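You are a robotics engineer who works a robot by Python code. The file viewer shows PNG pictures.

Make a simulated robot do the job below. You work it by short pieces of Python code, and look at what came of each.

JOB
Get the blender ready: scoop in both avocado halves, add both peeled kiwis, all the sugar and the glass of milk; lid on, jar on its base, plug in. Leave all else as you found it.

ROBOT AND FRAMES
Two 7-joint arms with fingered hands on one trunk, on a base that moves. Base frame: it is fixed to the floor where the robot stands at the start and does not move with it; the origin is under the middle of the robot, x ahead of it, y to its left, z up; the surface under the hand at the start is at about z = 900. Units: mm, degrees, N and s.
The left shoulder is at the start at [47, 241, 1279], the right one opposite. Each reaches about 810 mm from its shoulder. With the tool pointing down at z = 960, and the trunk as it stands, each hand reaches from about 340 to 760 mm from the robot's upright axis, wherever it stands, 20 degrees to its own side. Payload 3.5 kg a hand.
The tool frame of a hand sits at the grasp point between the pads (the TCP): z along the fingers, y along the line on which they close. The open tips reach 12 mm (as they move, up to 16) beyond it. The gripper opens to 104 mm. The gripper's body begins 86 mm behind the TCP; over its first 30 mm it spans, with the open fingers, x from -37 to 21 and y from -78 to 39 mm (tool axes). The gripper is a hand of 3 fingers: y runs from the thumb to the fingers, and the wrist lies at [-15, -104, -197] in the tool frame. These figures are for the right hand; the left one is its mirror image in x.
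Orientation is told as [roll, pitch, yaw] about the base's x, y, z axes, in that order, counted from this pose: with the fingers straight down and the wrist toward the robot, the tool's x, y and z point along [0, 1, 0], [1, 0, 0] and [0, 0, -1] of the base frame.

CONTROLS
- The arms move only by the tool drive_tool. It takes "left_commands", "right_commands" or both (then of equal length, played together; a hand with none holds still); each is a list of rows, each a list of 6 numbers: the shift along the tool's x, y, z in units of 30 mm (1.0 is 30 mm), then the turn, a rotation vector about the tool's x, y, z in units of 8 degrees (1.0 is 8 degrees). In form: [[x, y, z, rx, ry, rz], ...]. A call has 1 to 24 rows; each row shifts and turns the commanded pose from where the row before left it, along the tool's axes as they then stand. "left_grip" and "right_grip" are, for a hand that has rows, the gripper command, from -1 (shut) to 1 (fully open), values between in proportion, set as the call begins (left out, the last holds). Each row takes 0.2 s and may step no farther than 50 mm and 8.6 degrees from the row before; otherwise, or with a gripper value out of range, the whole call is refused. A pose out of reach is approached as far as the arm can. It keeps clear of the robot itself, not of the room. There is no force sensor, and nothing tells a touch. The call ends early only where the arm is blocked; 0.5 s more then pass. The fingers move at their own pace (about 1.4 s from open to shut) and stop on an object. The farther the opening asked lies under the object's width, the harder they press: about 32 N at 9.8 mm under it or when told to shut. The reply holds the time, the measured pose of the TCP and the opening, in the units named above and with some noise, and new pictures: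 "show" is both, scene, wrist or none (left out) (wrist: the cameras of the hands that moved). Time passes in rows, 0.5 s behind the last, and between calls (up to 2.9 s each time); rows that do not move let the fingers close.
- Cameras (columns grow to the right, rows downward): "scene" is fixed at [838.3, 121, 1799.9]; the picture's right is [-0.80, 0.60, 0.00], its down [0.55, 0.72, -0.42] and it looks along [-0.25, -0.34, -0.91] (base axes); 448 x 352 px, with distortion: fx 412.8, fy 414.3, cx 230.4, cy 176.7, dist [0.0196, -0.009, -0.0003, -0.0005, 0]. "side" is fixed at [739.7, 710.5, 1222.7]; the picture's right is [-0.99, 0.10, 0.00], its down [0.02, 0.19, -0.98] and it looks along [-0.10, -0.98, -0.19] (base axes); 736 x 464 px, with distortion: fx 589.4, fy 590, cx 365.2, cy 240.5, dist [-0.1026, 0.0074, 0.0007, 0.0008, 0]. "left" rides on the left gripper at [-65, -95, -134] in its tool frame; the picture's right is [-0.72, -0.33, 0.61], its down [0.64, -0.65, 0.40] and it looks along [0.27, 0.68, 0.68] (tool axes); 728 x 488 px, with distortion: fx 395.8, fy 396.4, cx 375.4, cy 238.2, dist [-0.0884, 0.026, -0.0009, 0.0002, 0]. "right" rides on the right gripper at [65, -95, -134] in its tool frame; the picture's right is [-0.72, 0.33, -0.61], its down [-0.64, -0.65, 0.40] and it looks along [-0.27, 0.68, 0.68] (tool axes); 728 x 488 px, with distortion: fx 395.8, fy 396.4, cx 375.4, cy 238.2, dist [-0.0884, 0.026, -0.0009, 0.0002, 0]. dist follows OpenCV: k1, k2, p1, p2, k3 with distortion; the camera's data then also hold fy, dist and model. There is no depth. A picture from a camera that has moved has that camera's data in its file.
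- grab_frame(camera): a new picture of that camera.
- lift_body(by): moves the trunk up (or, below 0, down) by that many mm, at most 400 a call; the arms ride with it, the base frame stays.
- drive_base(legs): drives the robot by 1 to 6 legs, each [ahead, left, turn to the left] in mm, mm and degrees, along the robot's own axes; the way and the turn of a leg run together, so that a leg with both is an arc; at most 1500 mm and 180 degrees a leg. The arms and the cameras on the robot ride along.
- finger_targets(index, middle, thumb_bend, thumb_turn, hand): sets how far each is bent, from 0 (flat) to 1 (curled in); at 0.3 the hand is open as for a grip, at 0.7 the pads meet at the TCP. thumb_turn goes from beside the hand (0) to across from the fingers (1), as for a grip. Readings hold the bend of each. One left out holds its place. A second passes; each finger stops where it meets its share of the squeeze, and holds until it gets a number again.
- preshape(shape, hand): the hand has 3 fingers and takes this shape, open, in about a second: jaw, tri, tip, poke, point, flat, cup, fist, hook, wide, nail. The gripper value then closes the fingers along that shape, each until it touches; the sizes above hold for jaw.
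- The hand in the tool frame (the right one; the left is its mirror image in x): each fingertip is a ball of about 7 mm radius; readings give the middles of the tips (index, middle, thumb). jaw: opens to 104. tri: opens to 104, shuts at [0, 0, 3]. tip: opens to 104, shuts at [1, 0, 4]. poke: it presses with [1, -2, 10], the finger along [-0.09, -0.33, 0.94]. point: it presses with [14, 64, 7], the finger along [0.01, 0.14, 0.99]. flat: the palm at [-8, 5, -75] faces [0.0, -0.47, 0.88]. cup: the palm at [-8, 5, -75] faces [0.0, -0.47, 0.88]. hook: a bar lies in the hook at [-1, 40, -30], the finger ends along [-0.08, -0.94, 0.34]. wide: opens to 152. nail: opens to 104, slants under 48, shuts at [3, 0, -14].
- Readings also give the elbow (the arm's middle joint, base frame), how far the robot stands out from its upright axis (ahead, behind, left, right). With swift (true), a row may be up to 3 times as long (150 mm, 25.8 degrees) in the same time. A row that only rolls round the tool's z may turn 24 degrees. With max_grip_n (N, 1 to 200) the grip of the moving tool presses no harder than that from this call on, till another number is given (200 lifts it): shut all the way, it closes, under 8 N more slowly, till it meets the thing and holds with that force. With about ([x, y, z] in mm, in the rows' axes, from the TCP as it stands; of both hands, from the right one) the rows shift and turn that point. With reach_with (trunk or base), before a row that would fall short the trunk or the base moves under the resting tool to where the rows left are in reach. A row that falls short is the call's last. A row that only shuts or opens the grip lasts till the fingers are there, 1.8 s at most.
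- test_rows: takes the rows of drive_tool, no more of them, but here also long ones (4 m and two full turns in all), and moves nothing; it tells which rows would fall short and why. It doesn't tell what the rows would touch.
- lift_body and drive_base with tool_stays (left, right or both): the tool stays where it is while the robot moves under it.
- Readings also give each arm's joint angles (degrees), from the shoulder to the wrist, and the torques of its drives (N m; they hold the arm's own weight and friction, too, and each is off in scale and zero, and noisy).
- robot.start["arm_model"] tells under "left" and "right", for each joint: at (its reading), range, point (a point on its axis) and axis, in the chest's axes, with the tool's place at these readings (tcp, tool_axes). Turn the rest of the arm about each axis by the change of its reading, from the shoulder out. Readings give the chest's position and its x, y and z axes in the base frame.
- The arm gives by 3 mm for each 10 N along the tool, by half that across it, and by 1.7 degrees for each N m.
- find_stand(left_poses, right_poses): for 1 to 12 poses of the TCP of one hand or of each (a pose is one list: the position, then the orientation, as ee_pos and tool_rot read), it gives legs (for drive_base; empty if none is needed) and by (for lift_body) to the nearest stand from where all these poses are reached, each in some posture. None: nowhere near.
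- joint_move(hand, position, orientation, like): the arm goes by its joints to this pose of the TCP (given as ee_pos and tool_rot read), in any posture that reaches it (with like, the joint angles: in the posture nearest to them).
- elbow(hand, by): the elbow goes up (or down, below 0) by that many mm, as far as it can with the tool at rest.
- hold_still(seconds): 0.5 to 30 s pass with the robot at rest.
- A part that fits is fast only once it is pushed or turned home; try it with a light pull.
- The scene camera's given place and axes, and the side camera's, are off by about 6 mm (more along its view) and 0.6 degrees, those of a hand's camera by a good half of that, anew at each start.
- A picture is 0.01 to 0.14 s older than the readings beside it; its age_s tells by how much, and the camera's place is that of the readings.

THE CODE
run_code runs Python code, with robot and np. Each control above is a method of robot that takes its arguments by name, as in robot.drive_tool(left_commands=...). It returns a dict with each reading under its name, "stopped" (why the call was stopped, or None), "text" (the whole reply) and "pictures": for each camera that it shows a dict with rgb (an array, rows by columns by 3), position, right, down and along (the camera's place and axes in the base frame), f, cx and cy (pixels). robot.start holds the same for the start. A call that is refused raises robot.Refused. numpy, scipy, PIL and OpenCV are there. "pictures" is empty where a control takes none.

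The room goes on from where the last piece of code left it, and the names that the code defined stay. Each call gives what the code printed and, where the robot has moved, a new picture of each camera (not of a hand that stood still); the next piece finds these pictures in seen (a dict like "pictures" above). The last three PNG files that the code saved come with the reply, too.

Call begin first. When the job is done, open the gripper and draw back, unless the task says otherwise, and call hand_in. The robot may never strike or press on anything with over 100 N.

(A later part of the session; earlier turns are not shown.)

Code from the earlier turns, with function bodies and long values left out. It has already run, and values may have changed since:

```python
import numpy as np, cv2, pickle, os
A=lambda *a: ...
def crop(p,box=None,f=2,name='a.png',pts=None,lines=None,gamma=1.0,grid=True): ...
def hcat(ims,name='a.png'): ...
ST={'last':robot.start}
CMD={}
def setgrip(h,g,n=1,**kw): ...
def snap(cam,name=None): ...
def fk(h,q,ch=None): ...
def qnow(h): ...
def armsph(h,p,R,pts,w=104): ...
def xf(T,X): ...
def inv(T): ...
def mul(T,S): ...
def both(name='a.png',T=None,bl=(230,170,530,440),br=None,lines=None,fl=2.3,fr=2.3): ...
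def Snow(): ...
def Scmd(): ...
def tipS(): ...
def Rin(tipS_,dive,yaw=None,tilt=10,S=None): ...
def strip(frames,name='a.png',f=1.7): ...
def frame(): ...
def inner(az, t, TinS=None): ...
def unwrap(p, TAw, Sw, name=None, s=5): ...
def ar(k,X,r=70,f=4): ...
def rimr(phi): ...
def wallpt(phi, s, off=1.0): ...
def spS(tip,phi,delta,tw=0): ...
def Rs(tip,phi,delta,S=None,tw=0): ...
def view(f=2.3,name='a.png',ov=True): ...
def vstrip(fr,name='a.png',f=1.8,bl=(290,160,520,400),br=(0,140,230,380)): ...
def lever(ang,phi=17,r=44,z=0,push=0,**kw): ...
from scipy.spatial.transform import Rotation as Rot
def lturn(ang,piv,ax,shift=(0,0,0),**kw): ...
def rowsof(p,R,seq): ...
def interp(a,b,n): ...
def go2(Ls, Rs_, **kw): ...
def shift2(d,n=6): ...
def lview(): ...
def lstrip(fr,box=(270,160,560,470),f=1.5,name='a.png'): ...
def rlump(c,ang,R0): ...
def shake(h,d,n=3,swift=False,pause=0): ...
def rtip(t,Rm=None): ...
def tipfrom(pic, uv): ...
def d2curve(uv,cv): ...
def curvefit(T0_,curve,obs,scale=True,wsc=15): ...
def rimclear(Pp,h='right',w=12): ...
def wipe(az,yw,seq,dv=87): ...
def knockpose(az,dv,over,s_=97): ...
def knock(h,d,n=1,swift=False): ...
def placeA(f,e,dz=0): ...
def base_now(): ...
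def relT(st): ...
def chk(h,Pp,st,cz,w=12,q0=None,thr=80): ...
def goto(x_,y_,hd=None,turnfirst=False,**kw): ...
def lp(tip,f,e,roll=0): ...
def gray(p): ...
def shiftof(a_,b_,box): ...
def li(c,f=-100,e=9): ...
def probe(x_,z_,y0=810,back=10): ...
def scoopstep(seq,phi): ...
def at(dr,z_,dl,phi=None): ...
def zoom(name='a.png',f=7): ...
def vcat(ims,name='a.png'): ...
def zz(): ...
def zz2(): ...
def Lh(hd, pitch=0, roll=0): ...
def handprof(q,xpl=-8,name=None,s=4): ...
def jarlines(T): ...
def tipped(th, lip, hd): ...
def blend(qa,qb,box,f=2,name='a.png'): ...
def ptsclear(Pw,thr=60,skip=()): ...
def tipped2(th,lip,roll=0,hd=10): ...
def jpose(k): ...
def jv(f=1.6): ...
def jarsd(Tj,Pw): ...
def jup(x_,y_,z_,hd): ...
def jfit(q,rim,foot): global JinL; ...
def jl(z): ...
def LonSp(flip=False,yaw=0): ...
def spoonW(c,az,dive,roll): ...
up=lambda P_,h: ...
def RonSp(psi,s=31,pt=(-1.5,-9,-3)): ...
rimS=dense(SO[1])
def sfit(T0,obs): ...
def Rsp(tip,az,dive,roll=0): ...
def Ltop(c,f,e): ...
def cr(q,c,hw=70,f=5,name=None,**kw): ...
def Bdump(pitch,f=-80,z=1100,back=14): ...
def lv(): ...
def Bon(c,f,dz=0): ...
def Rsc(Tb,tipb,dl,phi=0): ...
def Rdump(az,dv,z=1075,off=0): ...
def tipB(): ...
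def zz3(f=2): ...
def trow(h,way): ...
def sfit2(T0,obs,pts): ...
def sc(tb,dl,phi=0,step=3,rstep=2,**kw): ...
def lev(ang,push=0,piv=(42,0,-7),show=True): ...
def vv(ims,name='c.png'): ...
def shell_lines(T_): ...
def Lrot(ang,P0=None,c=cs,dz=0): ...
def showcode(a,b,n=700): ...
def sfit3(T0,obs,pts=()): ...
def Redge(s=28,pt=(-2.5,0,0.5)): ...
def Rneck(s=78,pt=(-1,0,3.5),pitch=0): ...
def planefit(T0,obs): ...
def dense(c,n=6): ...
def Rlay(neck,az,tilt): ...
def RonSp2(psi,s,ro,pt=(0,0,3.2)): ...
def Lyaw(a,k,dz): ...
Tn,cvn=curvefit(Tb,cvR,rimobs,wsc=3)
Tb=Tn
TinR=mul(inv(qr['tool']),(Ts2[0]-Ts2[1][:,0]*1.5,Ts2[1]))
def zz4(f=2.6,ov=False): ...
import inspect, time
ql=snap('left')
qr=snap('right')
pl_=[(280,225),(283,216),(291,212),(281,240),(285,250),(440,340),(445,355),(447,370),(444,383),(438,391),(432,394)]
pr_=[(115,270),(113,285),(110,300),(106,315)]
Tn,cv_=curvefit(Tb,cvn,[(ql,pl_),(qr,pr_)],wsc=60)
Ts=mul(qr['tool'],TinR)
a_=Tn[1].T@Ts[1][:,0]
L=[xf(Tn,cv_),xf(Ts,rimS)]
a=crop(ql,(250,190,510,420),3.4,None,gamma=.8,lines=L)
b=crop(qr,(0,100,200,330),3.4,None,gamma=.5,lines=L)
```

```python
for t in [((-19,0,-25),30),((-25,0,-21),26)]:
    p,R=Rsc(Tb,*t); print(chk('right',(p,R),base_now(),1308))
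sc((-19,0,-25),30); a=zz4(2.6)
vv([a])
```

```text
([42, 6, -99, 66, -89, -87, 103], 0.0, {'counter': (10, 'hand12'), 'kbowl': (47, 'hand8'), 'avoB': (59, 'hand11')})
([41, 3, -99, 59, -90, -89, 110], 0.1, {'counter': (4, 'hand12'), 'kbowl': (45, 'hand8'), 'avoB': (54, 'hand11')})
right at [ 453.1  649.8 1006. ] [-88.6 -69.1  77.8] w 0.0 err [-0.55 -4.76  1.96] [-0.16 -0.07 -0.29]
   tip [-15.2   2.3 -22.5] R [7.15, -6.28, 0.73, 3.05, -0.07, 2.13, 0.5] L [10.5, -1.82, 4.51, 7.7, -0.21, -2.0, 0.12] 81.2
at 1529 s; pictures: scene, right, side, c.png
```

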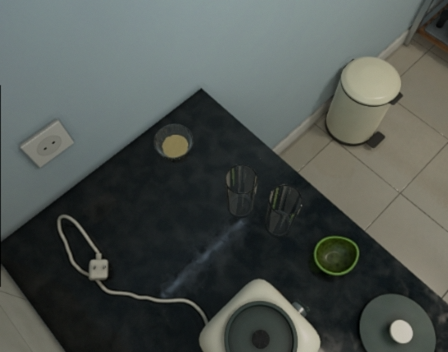

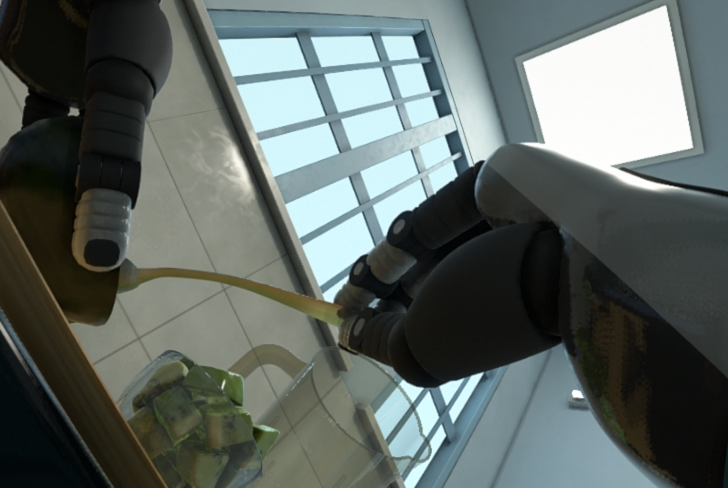

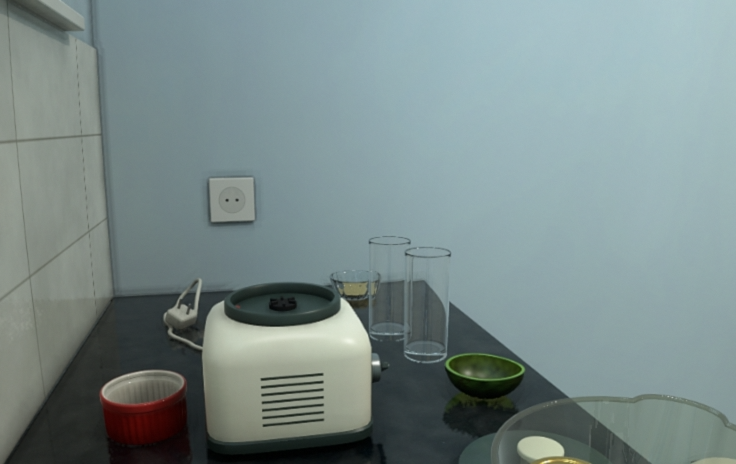

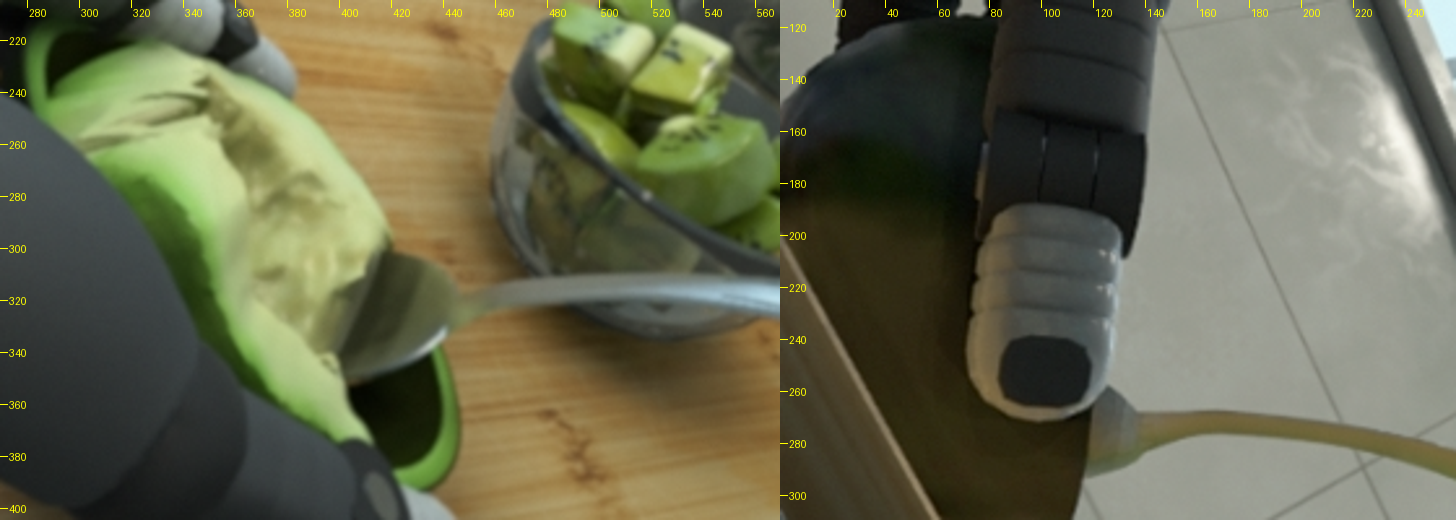

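```python
sc((-10,0,-23),30); a=zz4(2.6)
sc((-10,0,-16),27); b=zz4(2.6)
vv([a,b])
```

```text
right at [ 448.8  645.4 1004.5] [-87.5 -69.   76.9] w 0.0 err [ 0.04 -1.84 -2.26] [-0.17  0.33 -0.16]
   tip [ -9.1   0.2 -24.9] R [8.78, -3.57, 2.19, 3.43, -0.74, -0.07, 0.18] L [11.23, 1.5, 6.36, 4.62, -0.23, -0.32, 0.01] 81.0
right at [ 446.7  644.1 1005.4] [-91.7 -71.8  81.2] w 0.0 err [-0.2  -0.32 -1.93] [-0.21  0.03 -0.01]
   tip [-10.4  -0.7 -17.1] R [9.33, -3.93, 2.67, 3.33, -0.79, -0.56, 0.17] L [10.92, 2.86, 5.86, 3.61, -0.15, 0.0, 0.01] 80.6
at 1535 s; pictures: scene, right, left, side, c.png
```

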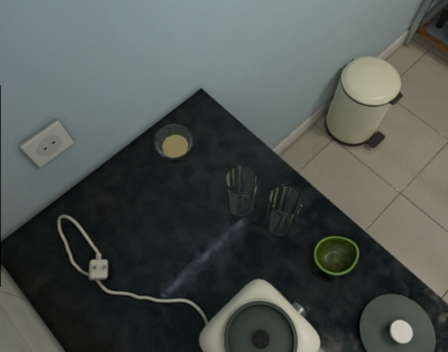

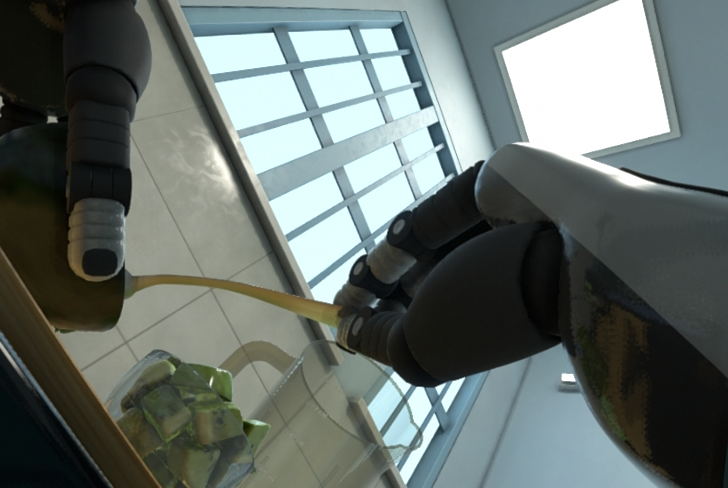

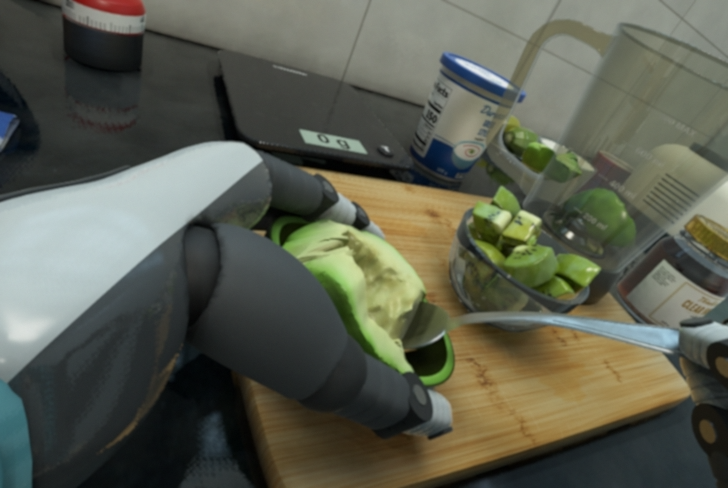

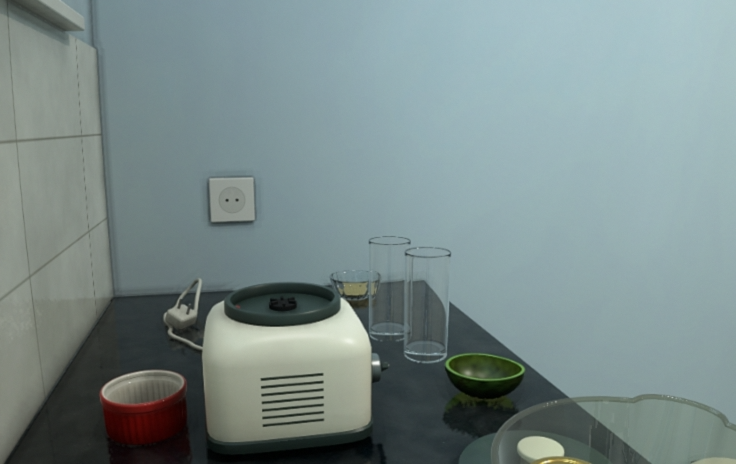

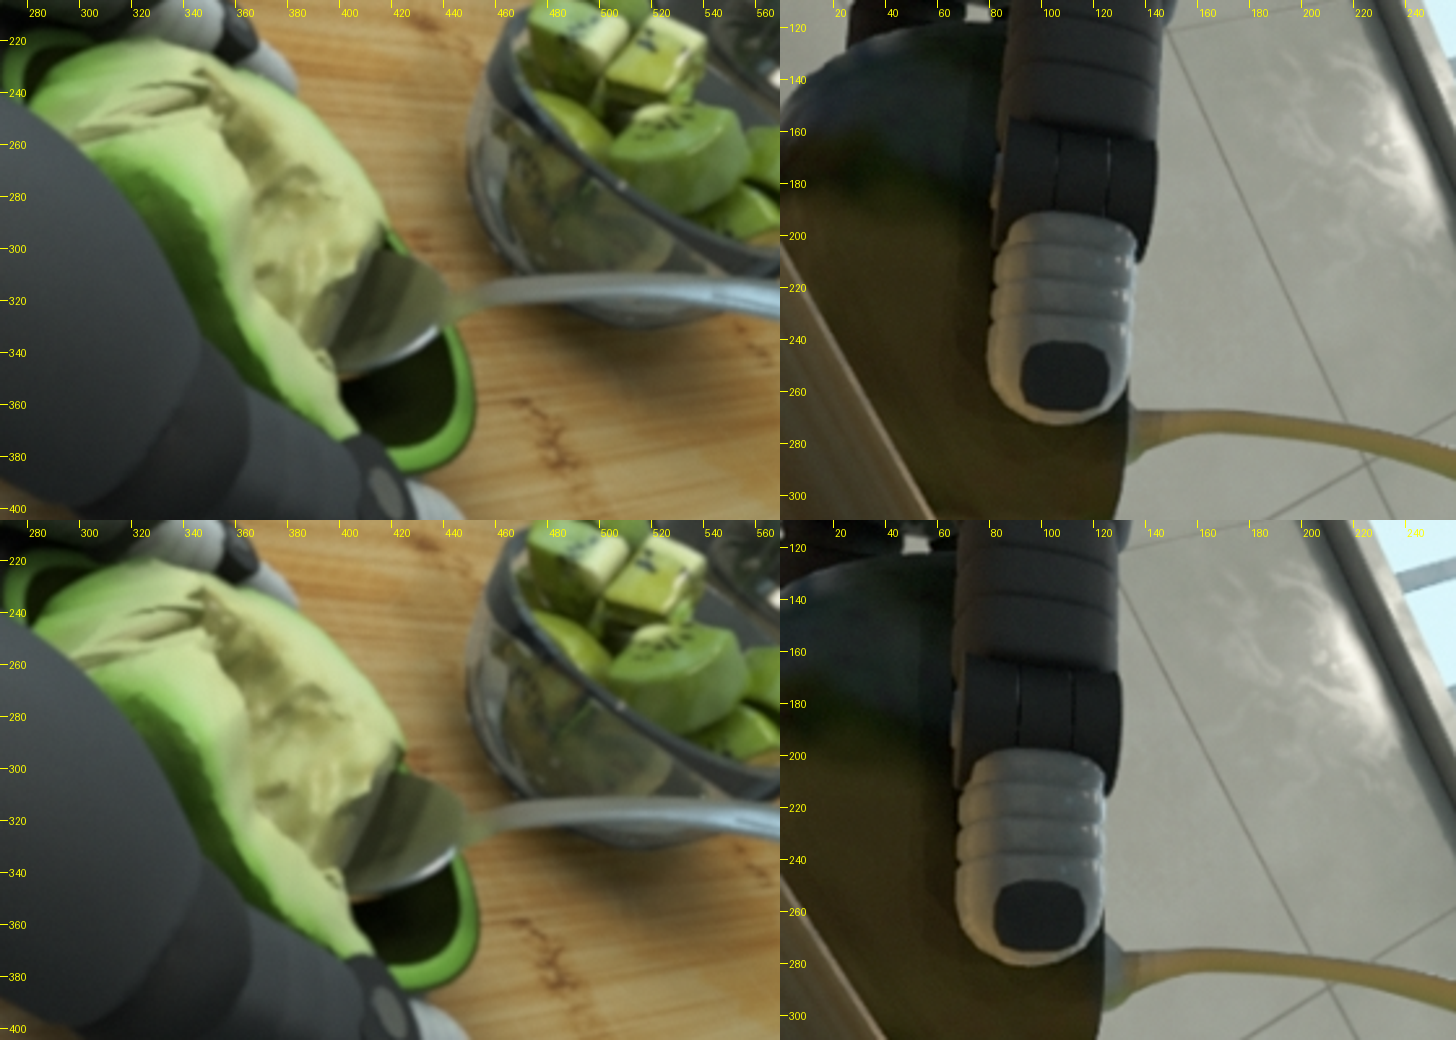

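```python
sc((-17,0,-16),27); a=zz4(2.6)
sc((-24,0,-14),26); b=zz4(2.6)
vv([a,b])
```

```text
right at [ 450.2  648.9 1005.7] [-92.1 -71.9  81.5] w 0.0 err [-0.5  -1.37 -1.05] [-0.13 -0.1  -0.09]
   tip [-16.4  -0.  -16. ] R [8.41, -4.83, 1.37, 3.16, -0.44, 0.68, 0.35] L [11.26, 1.21, 5.3, 5.57, -0.12, -0.93, 0.03] 80.7
right at [ 454.1  655.1 1006.9] [-93.  -72.9  82.5] w 0.0 err [ 0.18 -0.11  0.91] [-0.02  0.03 -0.01]
   tip [-24.7  -0.4 -11.9] R [7.73, -5.94, 1.53, 3.1, -0.32, 1.26, 0.34] L [10.99, -0.79, 4.81, 6.77, -0.2, -1.44, 0.0] 80.7
at 1538 s; pictures: scene, right, left, side, c.png
```

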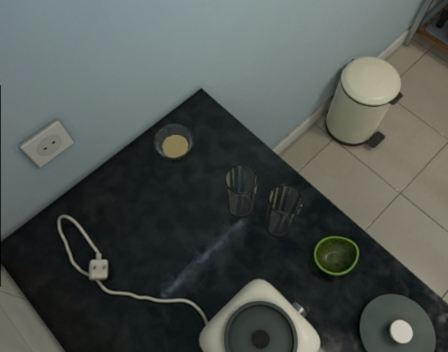

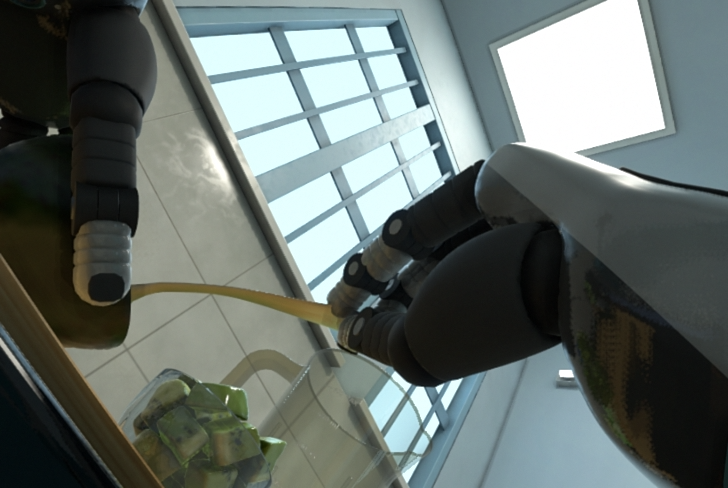

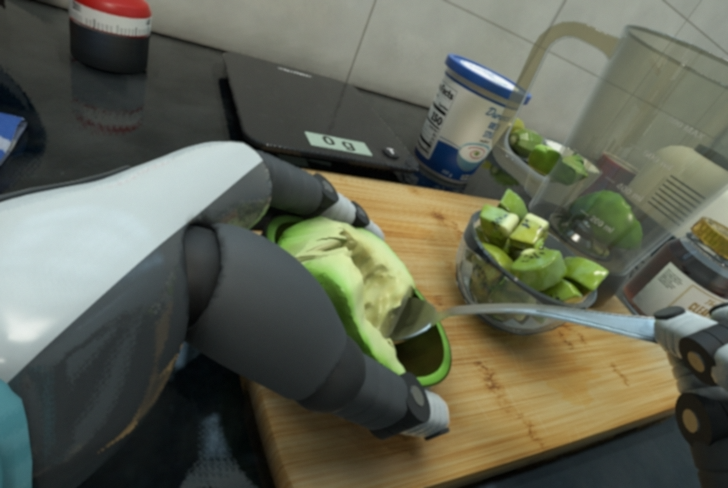

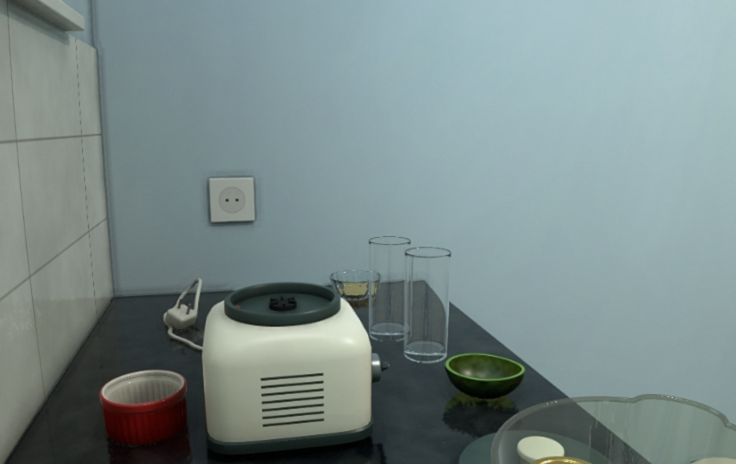

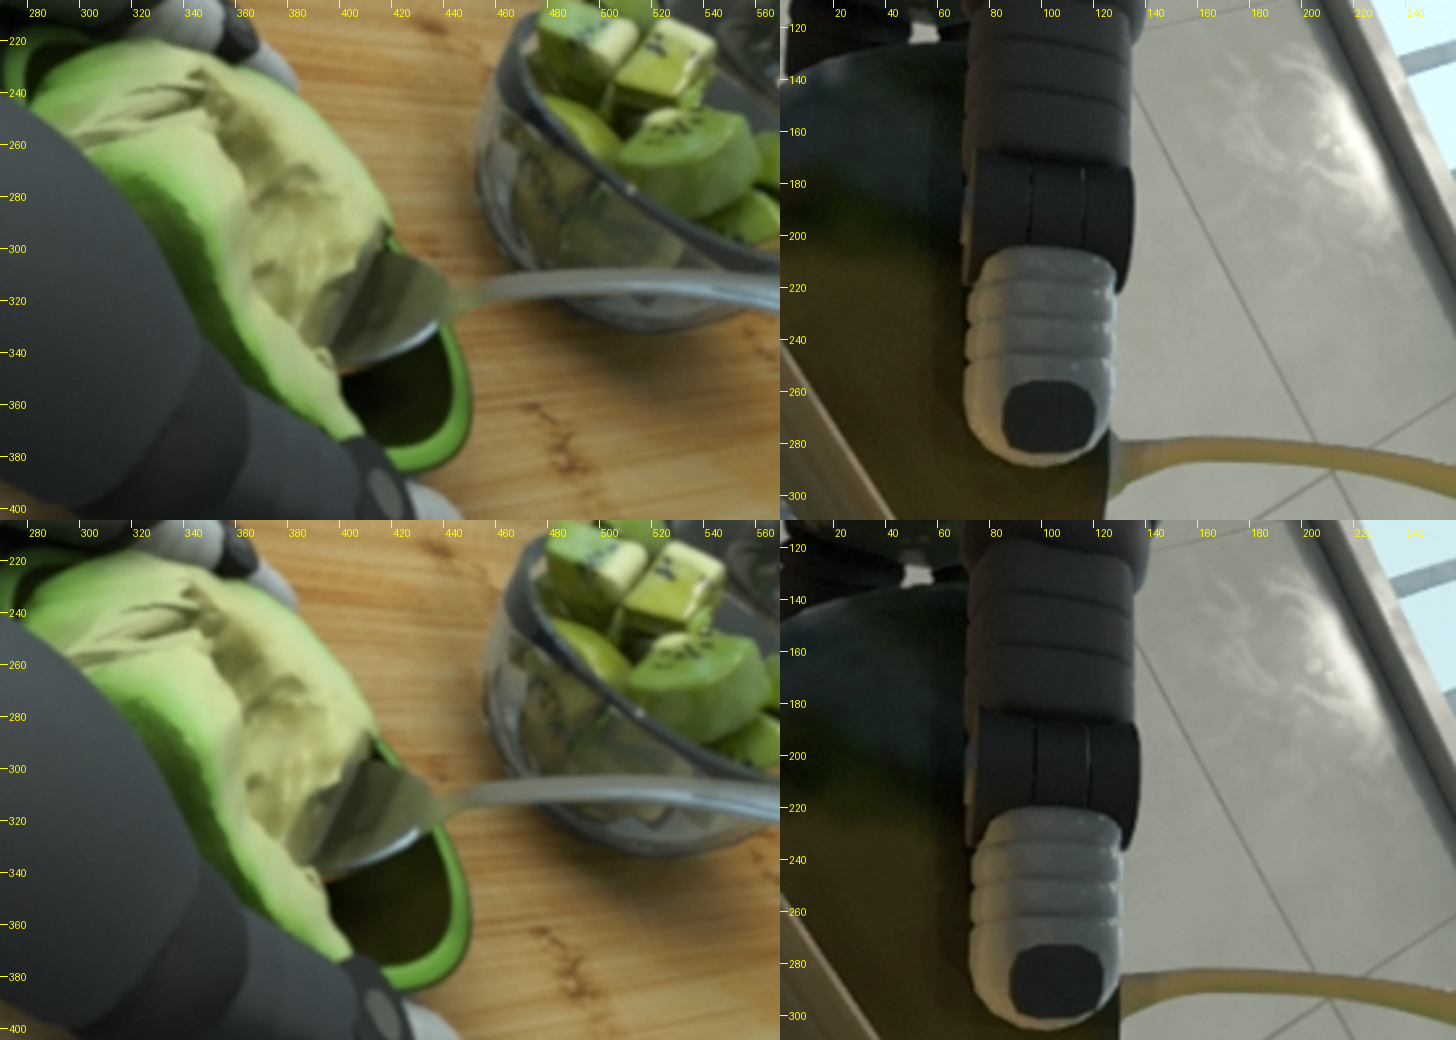

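```python
sc((-12,0,-19),28); a=zz4(2.6)
sc((-4,0,-23),31); b=zz4(2.6)
vv([a,b]); r=ST['last']; print({k:v for k,v in r.items() if 'bend' in k or 'finger' in k})
```

```text
right at [ 449.6  646.9 1005.4] [-90.  -71.2  79.5] w 0.0 err [ 1.01 -0.03 -0.94] [ 0.13  0.13 -0.03]
   tip [-13.4  -0.  -18.6] R [9.38, -3.05, 2.12, 2.96, -0.72, -0.45, 0.14] L [12.31, 2.55, 5.86, 3.69, -0.1, 0.01, 0.03] 80.7
right at [ 447.   644.3 1008.4] [-87.8 -68.4  77.1] w 0.0 err [ 0.86  0.83 -0.94] [ 0.06 -0.18 -0.17]
   tip [ -6.2   0.1 -22.3] R [9.81, -2.46, 2.73, 3.33, -0.67, -0.69, 0.06] L [11.83, 4.09, 5.93, 2.63, -0.14, 0.38, -0.02] 80.3
{'left_bend': [0.41, 0.47, 0.35, 0.99], 'left_fingertips': [[-9.1, 45.7, 5.4], [9.6, 36.0, 3.7], [-0.3, -44.9, 5.0]], 'right_bend': [0.71, 0.71, 0.7, 1.0], 'right_fingertips': [[9.2, 4.2, 2.8], [-9.5, 3.2, 3.2], [-0.1, -6.1, 2.5]]}
at 1540 s; pictures: scene, right, left, side, c.png
```

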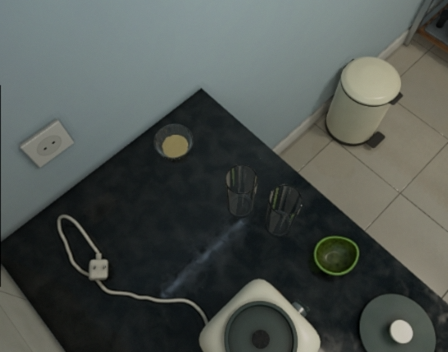

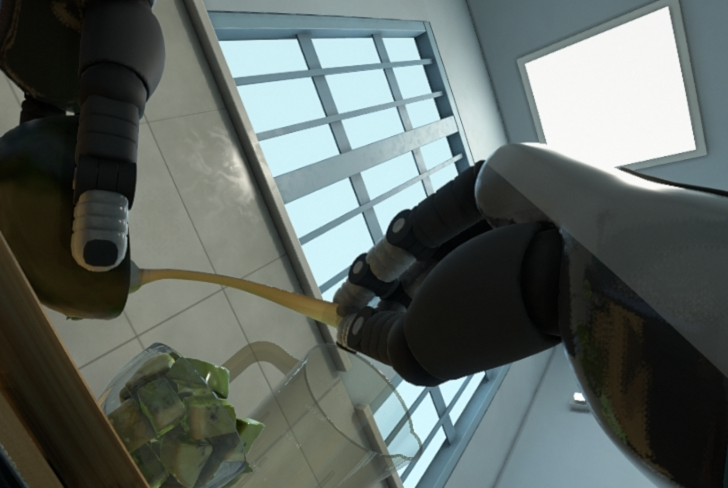

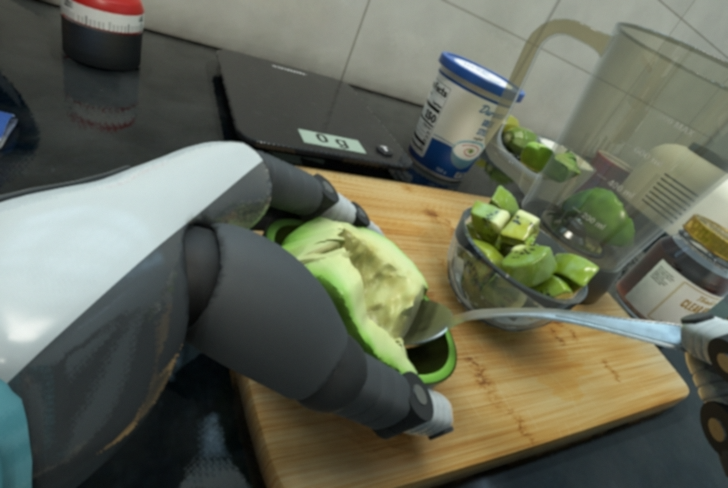

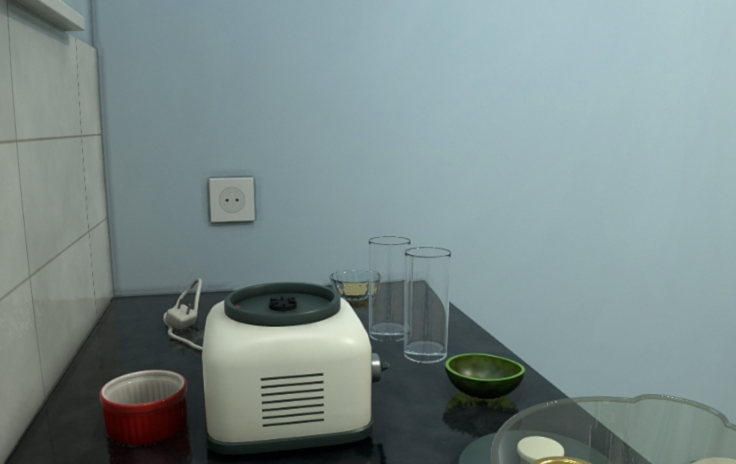

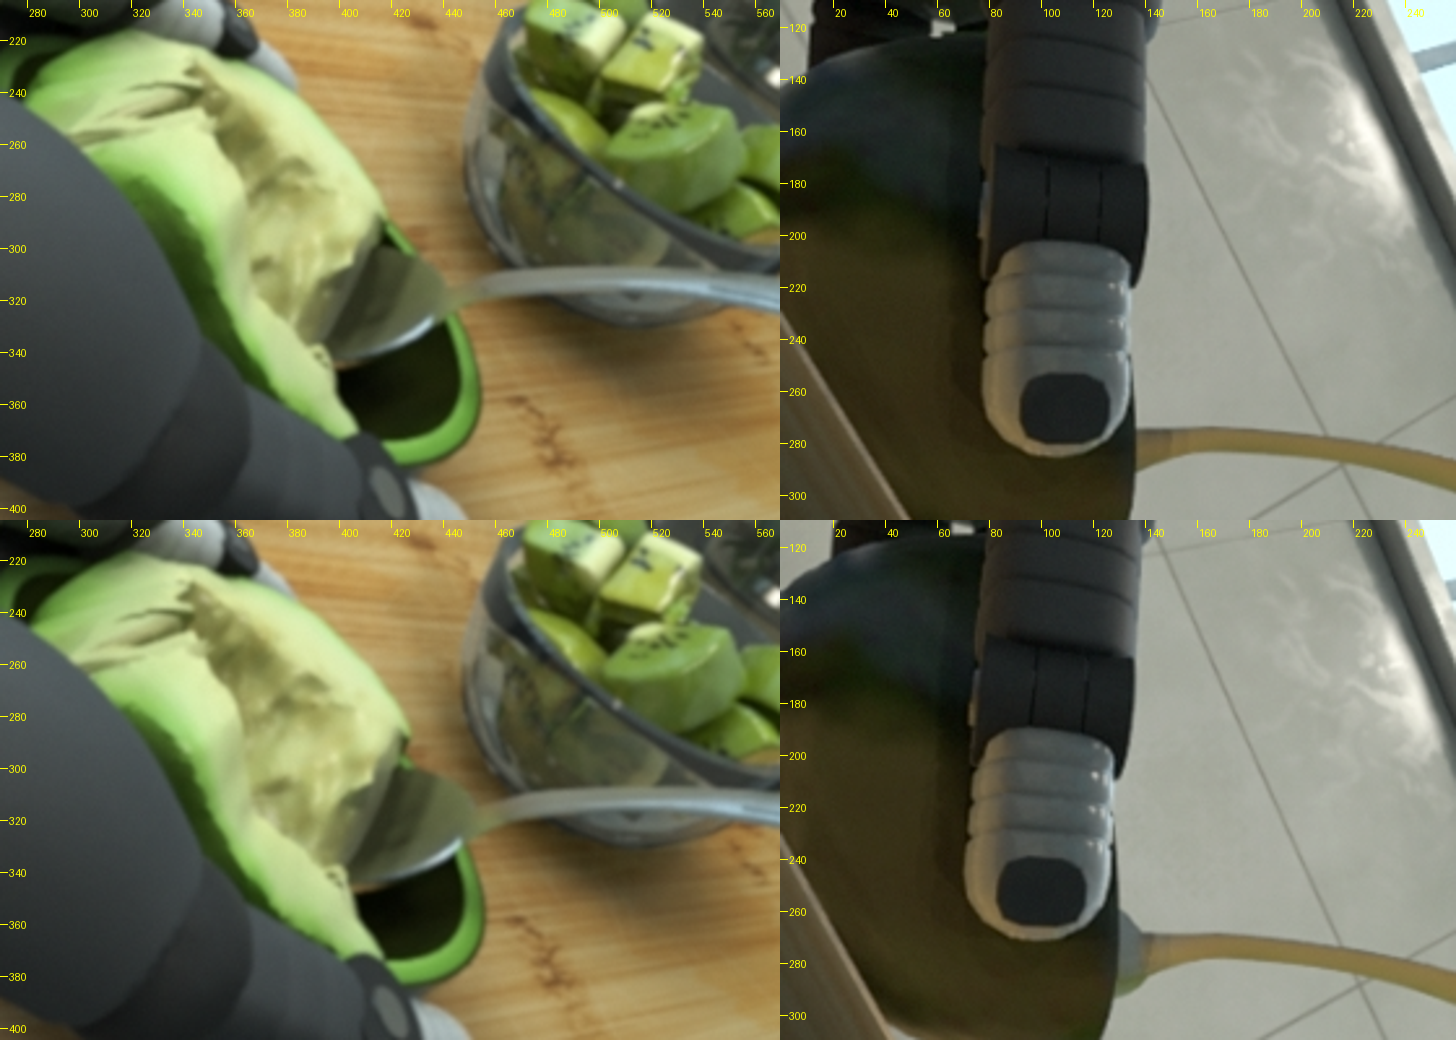

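```python
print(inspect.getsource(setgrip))
sc((-10,0,-22),30)
setgrip('left',-1,4,max_grip_n=4); r=ST['last']; print(r['left_gripper_width'], r['left_fingertips']); a=zz4(2.6)
sc((-10,0,-13),28); b=zz4(2.6)
vv([a,b])
```

```text
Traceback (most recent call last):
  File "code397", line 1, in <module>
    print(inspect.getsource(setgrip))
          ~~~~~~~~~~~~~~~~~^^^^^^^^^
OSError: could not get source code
at 1540 s; pictures: none, as the robot has not moved
```

```python
sc((-10,0,-22),30)
setgrip('left',-1,4,max_grip_n=4); r=ST['last']; print(r['left_gripper_width'], r['left_fingertips']); a=zz4(2.6)
sc((-10,0,-13),28); b=zz4(2.6)
vv([a,b])
```

```text
right at [ 449.4  648.2 1007.5] [-88.1 -68.9  77.7] w 0.0 err [ 0.65  0.85 -0.26] [-0.31  0.14  0.08]
   tip [-11.5  -0.7 -21.6] R [8.86, -3.38, 2.45, 3.39, -0.51, -0.2, 0.11] L [11.26, 2.9, 6.33, 3.95, -0.2, -0.3, 0.08] 80.3
left at [513.1 724.3 940.3] [-64.   -0.1   6.2] w 77.1 err [ 1.97  1.12 -0.78] [ 0.01 -0.1   0.2 ]
77.1 [[-9.1, 45.7, 5.4], [8.5, 34.2, 4.3], [1.0, -46.9, 4.5]]
right at [ 447.5  647.2 1011. ] [-90.6 -71.   80. ] w 0.0 err [ 0.05  1.32 -1.47] [-0.1  -0.03 -0.1 ]
   tip [-12.   -1.1 -13.2] R [9.57, -3.57, 2.87, 3.15, -0.79, -0.75, 0.14] L [11.24, 3.92, 5.49, 3.06, -0.14, 0.08, -0.03] 77.1
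at 1543 s; pictures: scene, right, left, side, c.png
```

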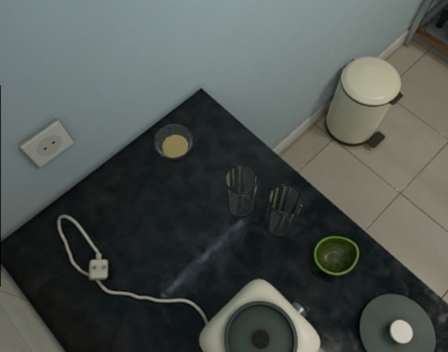

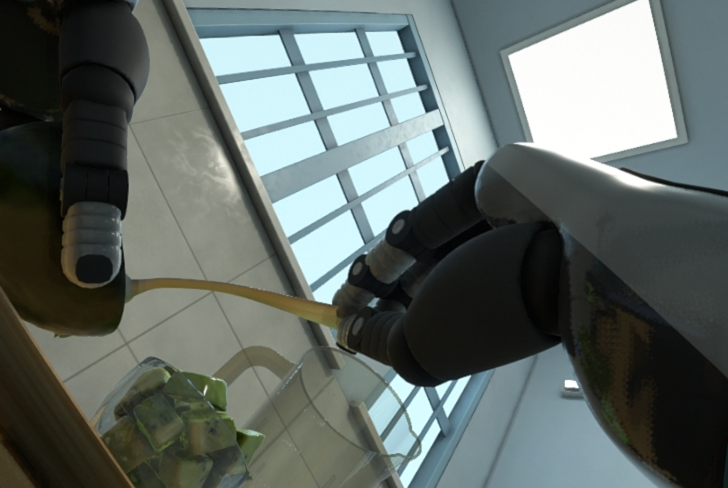

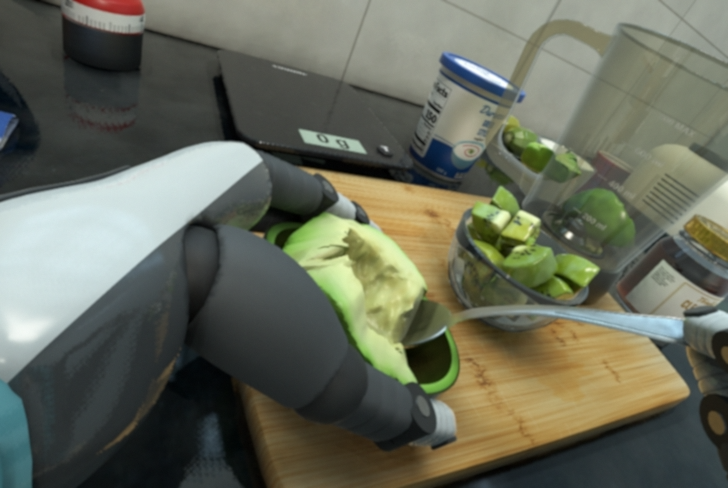

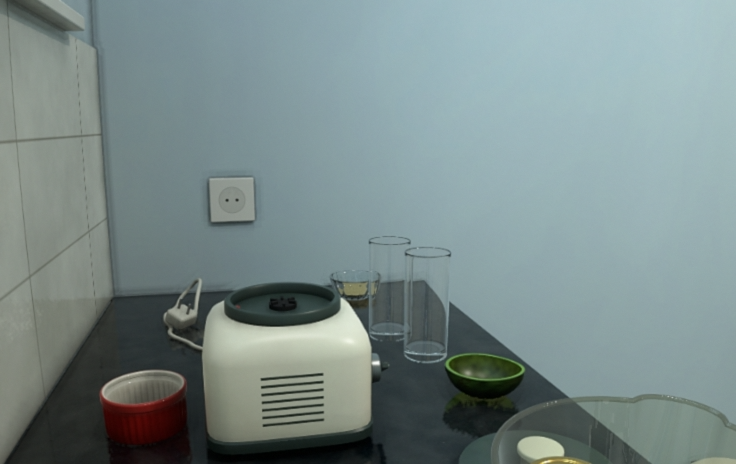

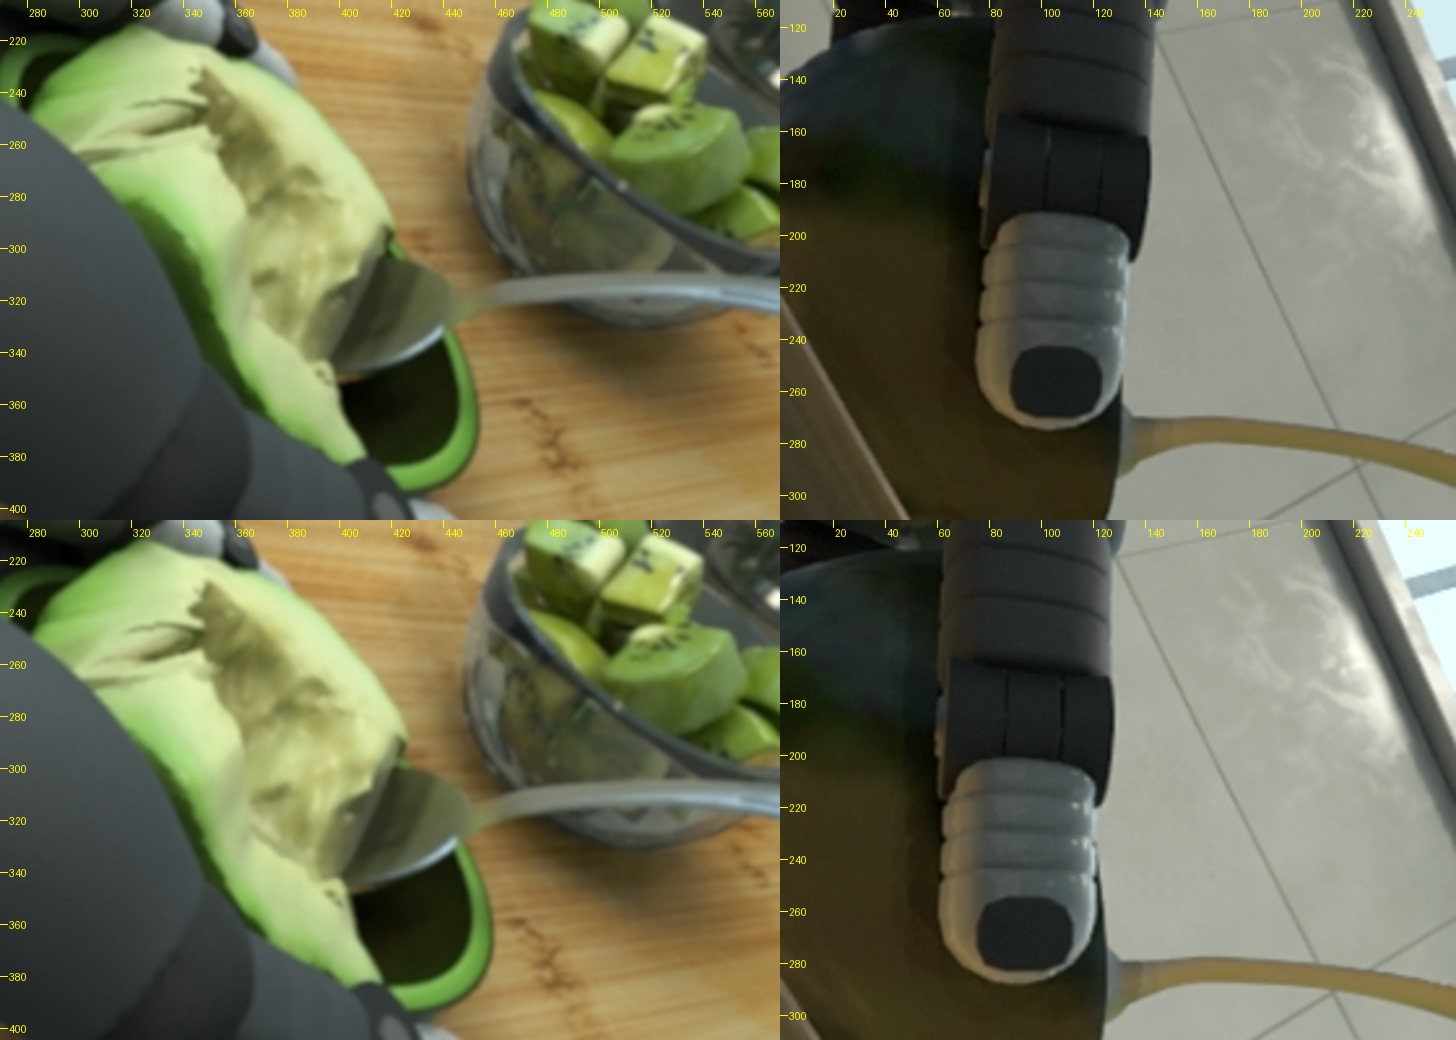

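```python
qr=snap('right'); ql=snap('left')
a=crop(qr,(0,270,130,370),7,None,gamma=.5); b=crop(ql,(380,320,480,420),7,None,gamma=.5)
hcat([a,b],'c.png'); print(qr['position'], [ (n,np.round(c),r_) for n,c,r_ in armsph('right',*CMD['right'],fk('right',qnow('right'))[2],12)] if True else '')
```

```text
[324.35 700.04 902.53] [(array([245.27, 634.54, 918.42]), np.int64(48), 'hand0'), (array([278.61, 639.18, 940.24]), np.int64(42), 'hand1'), (array([310.21, 645.42, 962.67]), np.int64(40), 'hand2'), (array([338.63, 650.99, 987.64]), np.int64(32), 'hand3'), (array([ 360.4 ,  659.08, 1013.21]), np.int64(30), 'hand4'), (array([ 379.68,  664.72, 1036.58]), np.int64(26), 'hand5'), (array([ 405.08,  664.76, 1050.26]), np.int64(21), 'hand6'), (array([ 430.89,  655.71, 1038.03]), np.int64(17), 'hand7'), (array([ 450.79,  647.62, 1025.42]), np.int64(15), 'hand8'), (array([376.43, 646.26, 975.68]), np.int64(22), 'hand9'), (array([411.37, 642.84, 984.5 ]), np.int64(14), 'hand10'), (array([448.63, 641.05, 999.23]), np.int64(9), 'hand11'), (array([314.15, 704.25, 892.92]), np.int64(24), 'hand12'), (array([300.92, 676.98, 915.59]), np.int64(14), 'hand13'), (array([ 136.56,  425.54, 1066.25]), np.float64(52.0), 'fore0.0'), (array([ 158.42,  467.48, 1036.3 ]), np.float64(50.0), 'fore0.2'), (array([ 180.27,  509.42, 1006.36]), np.float64(49.0), 'fore0.4'), (array([202.13, 551.36, 976.42]), np.float64(47.0), 'fore0.6'), (array([223.98, 593.29, 946.47]), np.float64(46.0), 'fore0.8'), (array([245.83, 635.23, 916.53]), np.float64(44.0), 'fore1.0'), (array([ -42.91,  463.8 , 1307.32]), np.int64(55), 'upper'), (array([   4.95,  453.6 , 1243.04]), np.int64(55), 'upper'), (array([  52.81,  443.4 , 1178.75]), np.int64(55), 'upper'), (array([ 100.67,  433.19, 1114.46]), np.int64(55), 'upper')]
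at 1546 s; pictures: c.png
```

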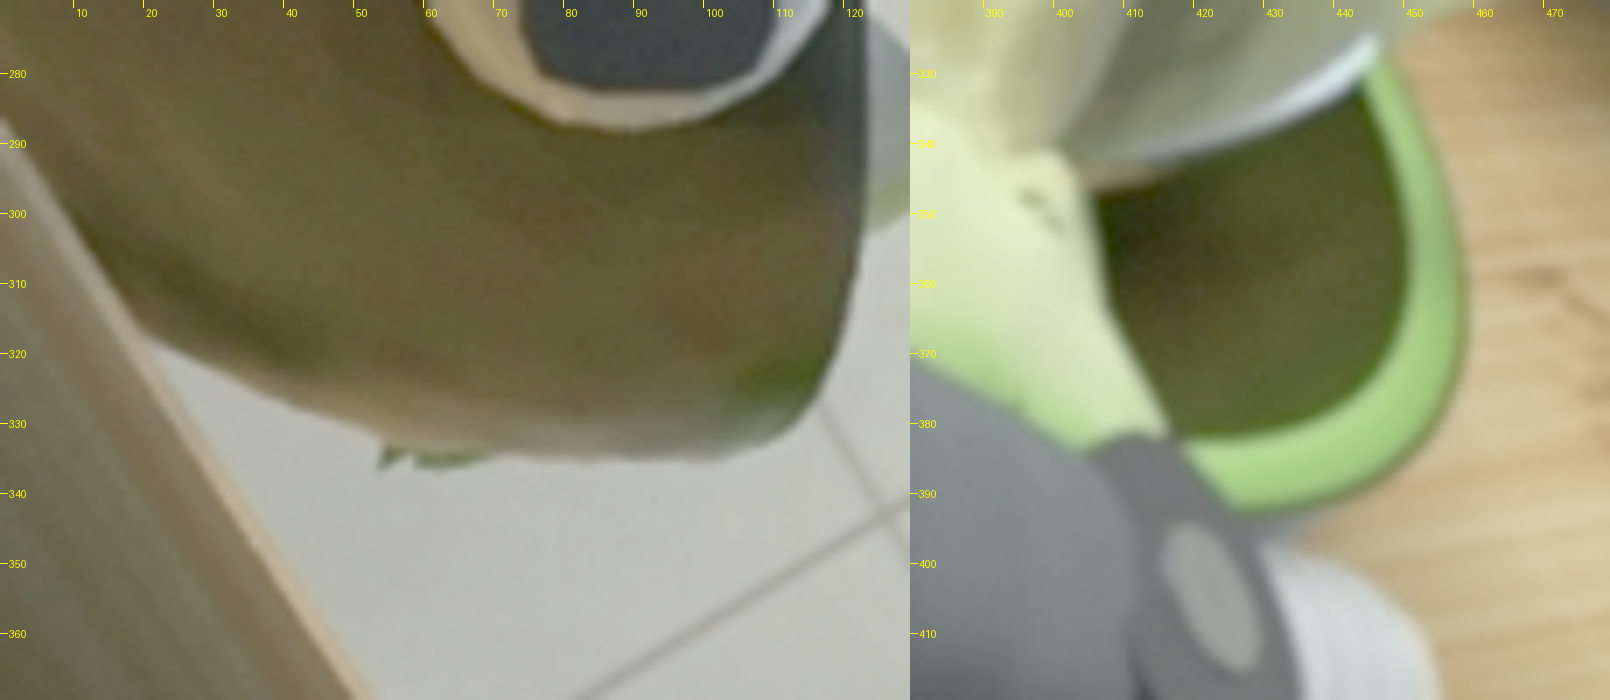

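```python
sc((-9,0,-22),30)
setgrip('left',-1,4,max_grip_n=11)
sc((0,0,-25),36); sc((9,0,-25),44); a=zz4(2.6)
sc((18,0,-21),52); b=zz4(2.6)
vv([a,b])
```

```text
right at [ 447.4  646.2 1006.9] [-88.3 -69.3  77.7] w 0.0 err [-0.81 -0.31 -0.94] [ 0.06 -0.01 -0.11]
   tip [ -9.2  -1.  -21.6] R [9.49, -3.52, 2.65, 2.83, -0.44, -0.21, 0.12] L [11.02, 2.33, 6.0, 4.28, -0.16, -0.29, -0.01] 77.6
left at [512.8 725.3 940.4] [-64.    0.    6.2] w 65.9 err [ 1.67  2.12 -0.68] [-0.   0.   0.2]
right at [ 448.7  646.7 1014.4] [-83.9 -63.3  73.4] w 0.0 err [ 1.21  0.13 -3.33] [-0.26 -0.03  0.02]
   tip [ -1.5   0.3 -27.4] R [9.96, -2.76, 3.45, 3.56, -0.65, -0.68, -0.02] L [11.15, 4.03, 5.88, 2.64, -0.2, 0.17, -0.04] 63.7
right at [ 448.4  652.  1031.6] [-80.1 -55.7  69.7] w 0.0 err [-0.83  0.88 -1.47] [-0.13 -0.09  0.14]
   tip [  7.9  -1.9 -25.2] R [10.07, -2.25, 3.02, 3.33, -0.83, -0.59, 0.03] L [10.92, 3.73, 6.22, 3.14, -0.23, 0.05, -0.06] 63.5
right at [ 453.9  658.1 1048.7] [-77.6 -48.1  67.1] w 0.0 err [ 1.83  0.5  -1.65] [ 0.1  -0.16  0.04]
   tip [ 15.3   0.6 -21. ] R [10.32, -1.64, 3.91, 4.05, -0.9, -0.42, -0.01] L [11.2, 3.77, 5.76, 2.61, -0.15, 0.24, -0.04] 63.5
at 1555 s; pictures: scene, right, left, side, c.png
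```

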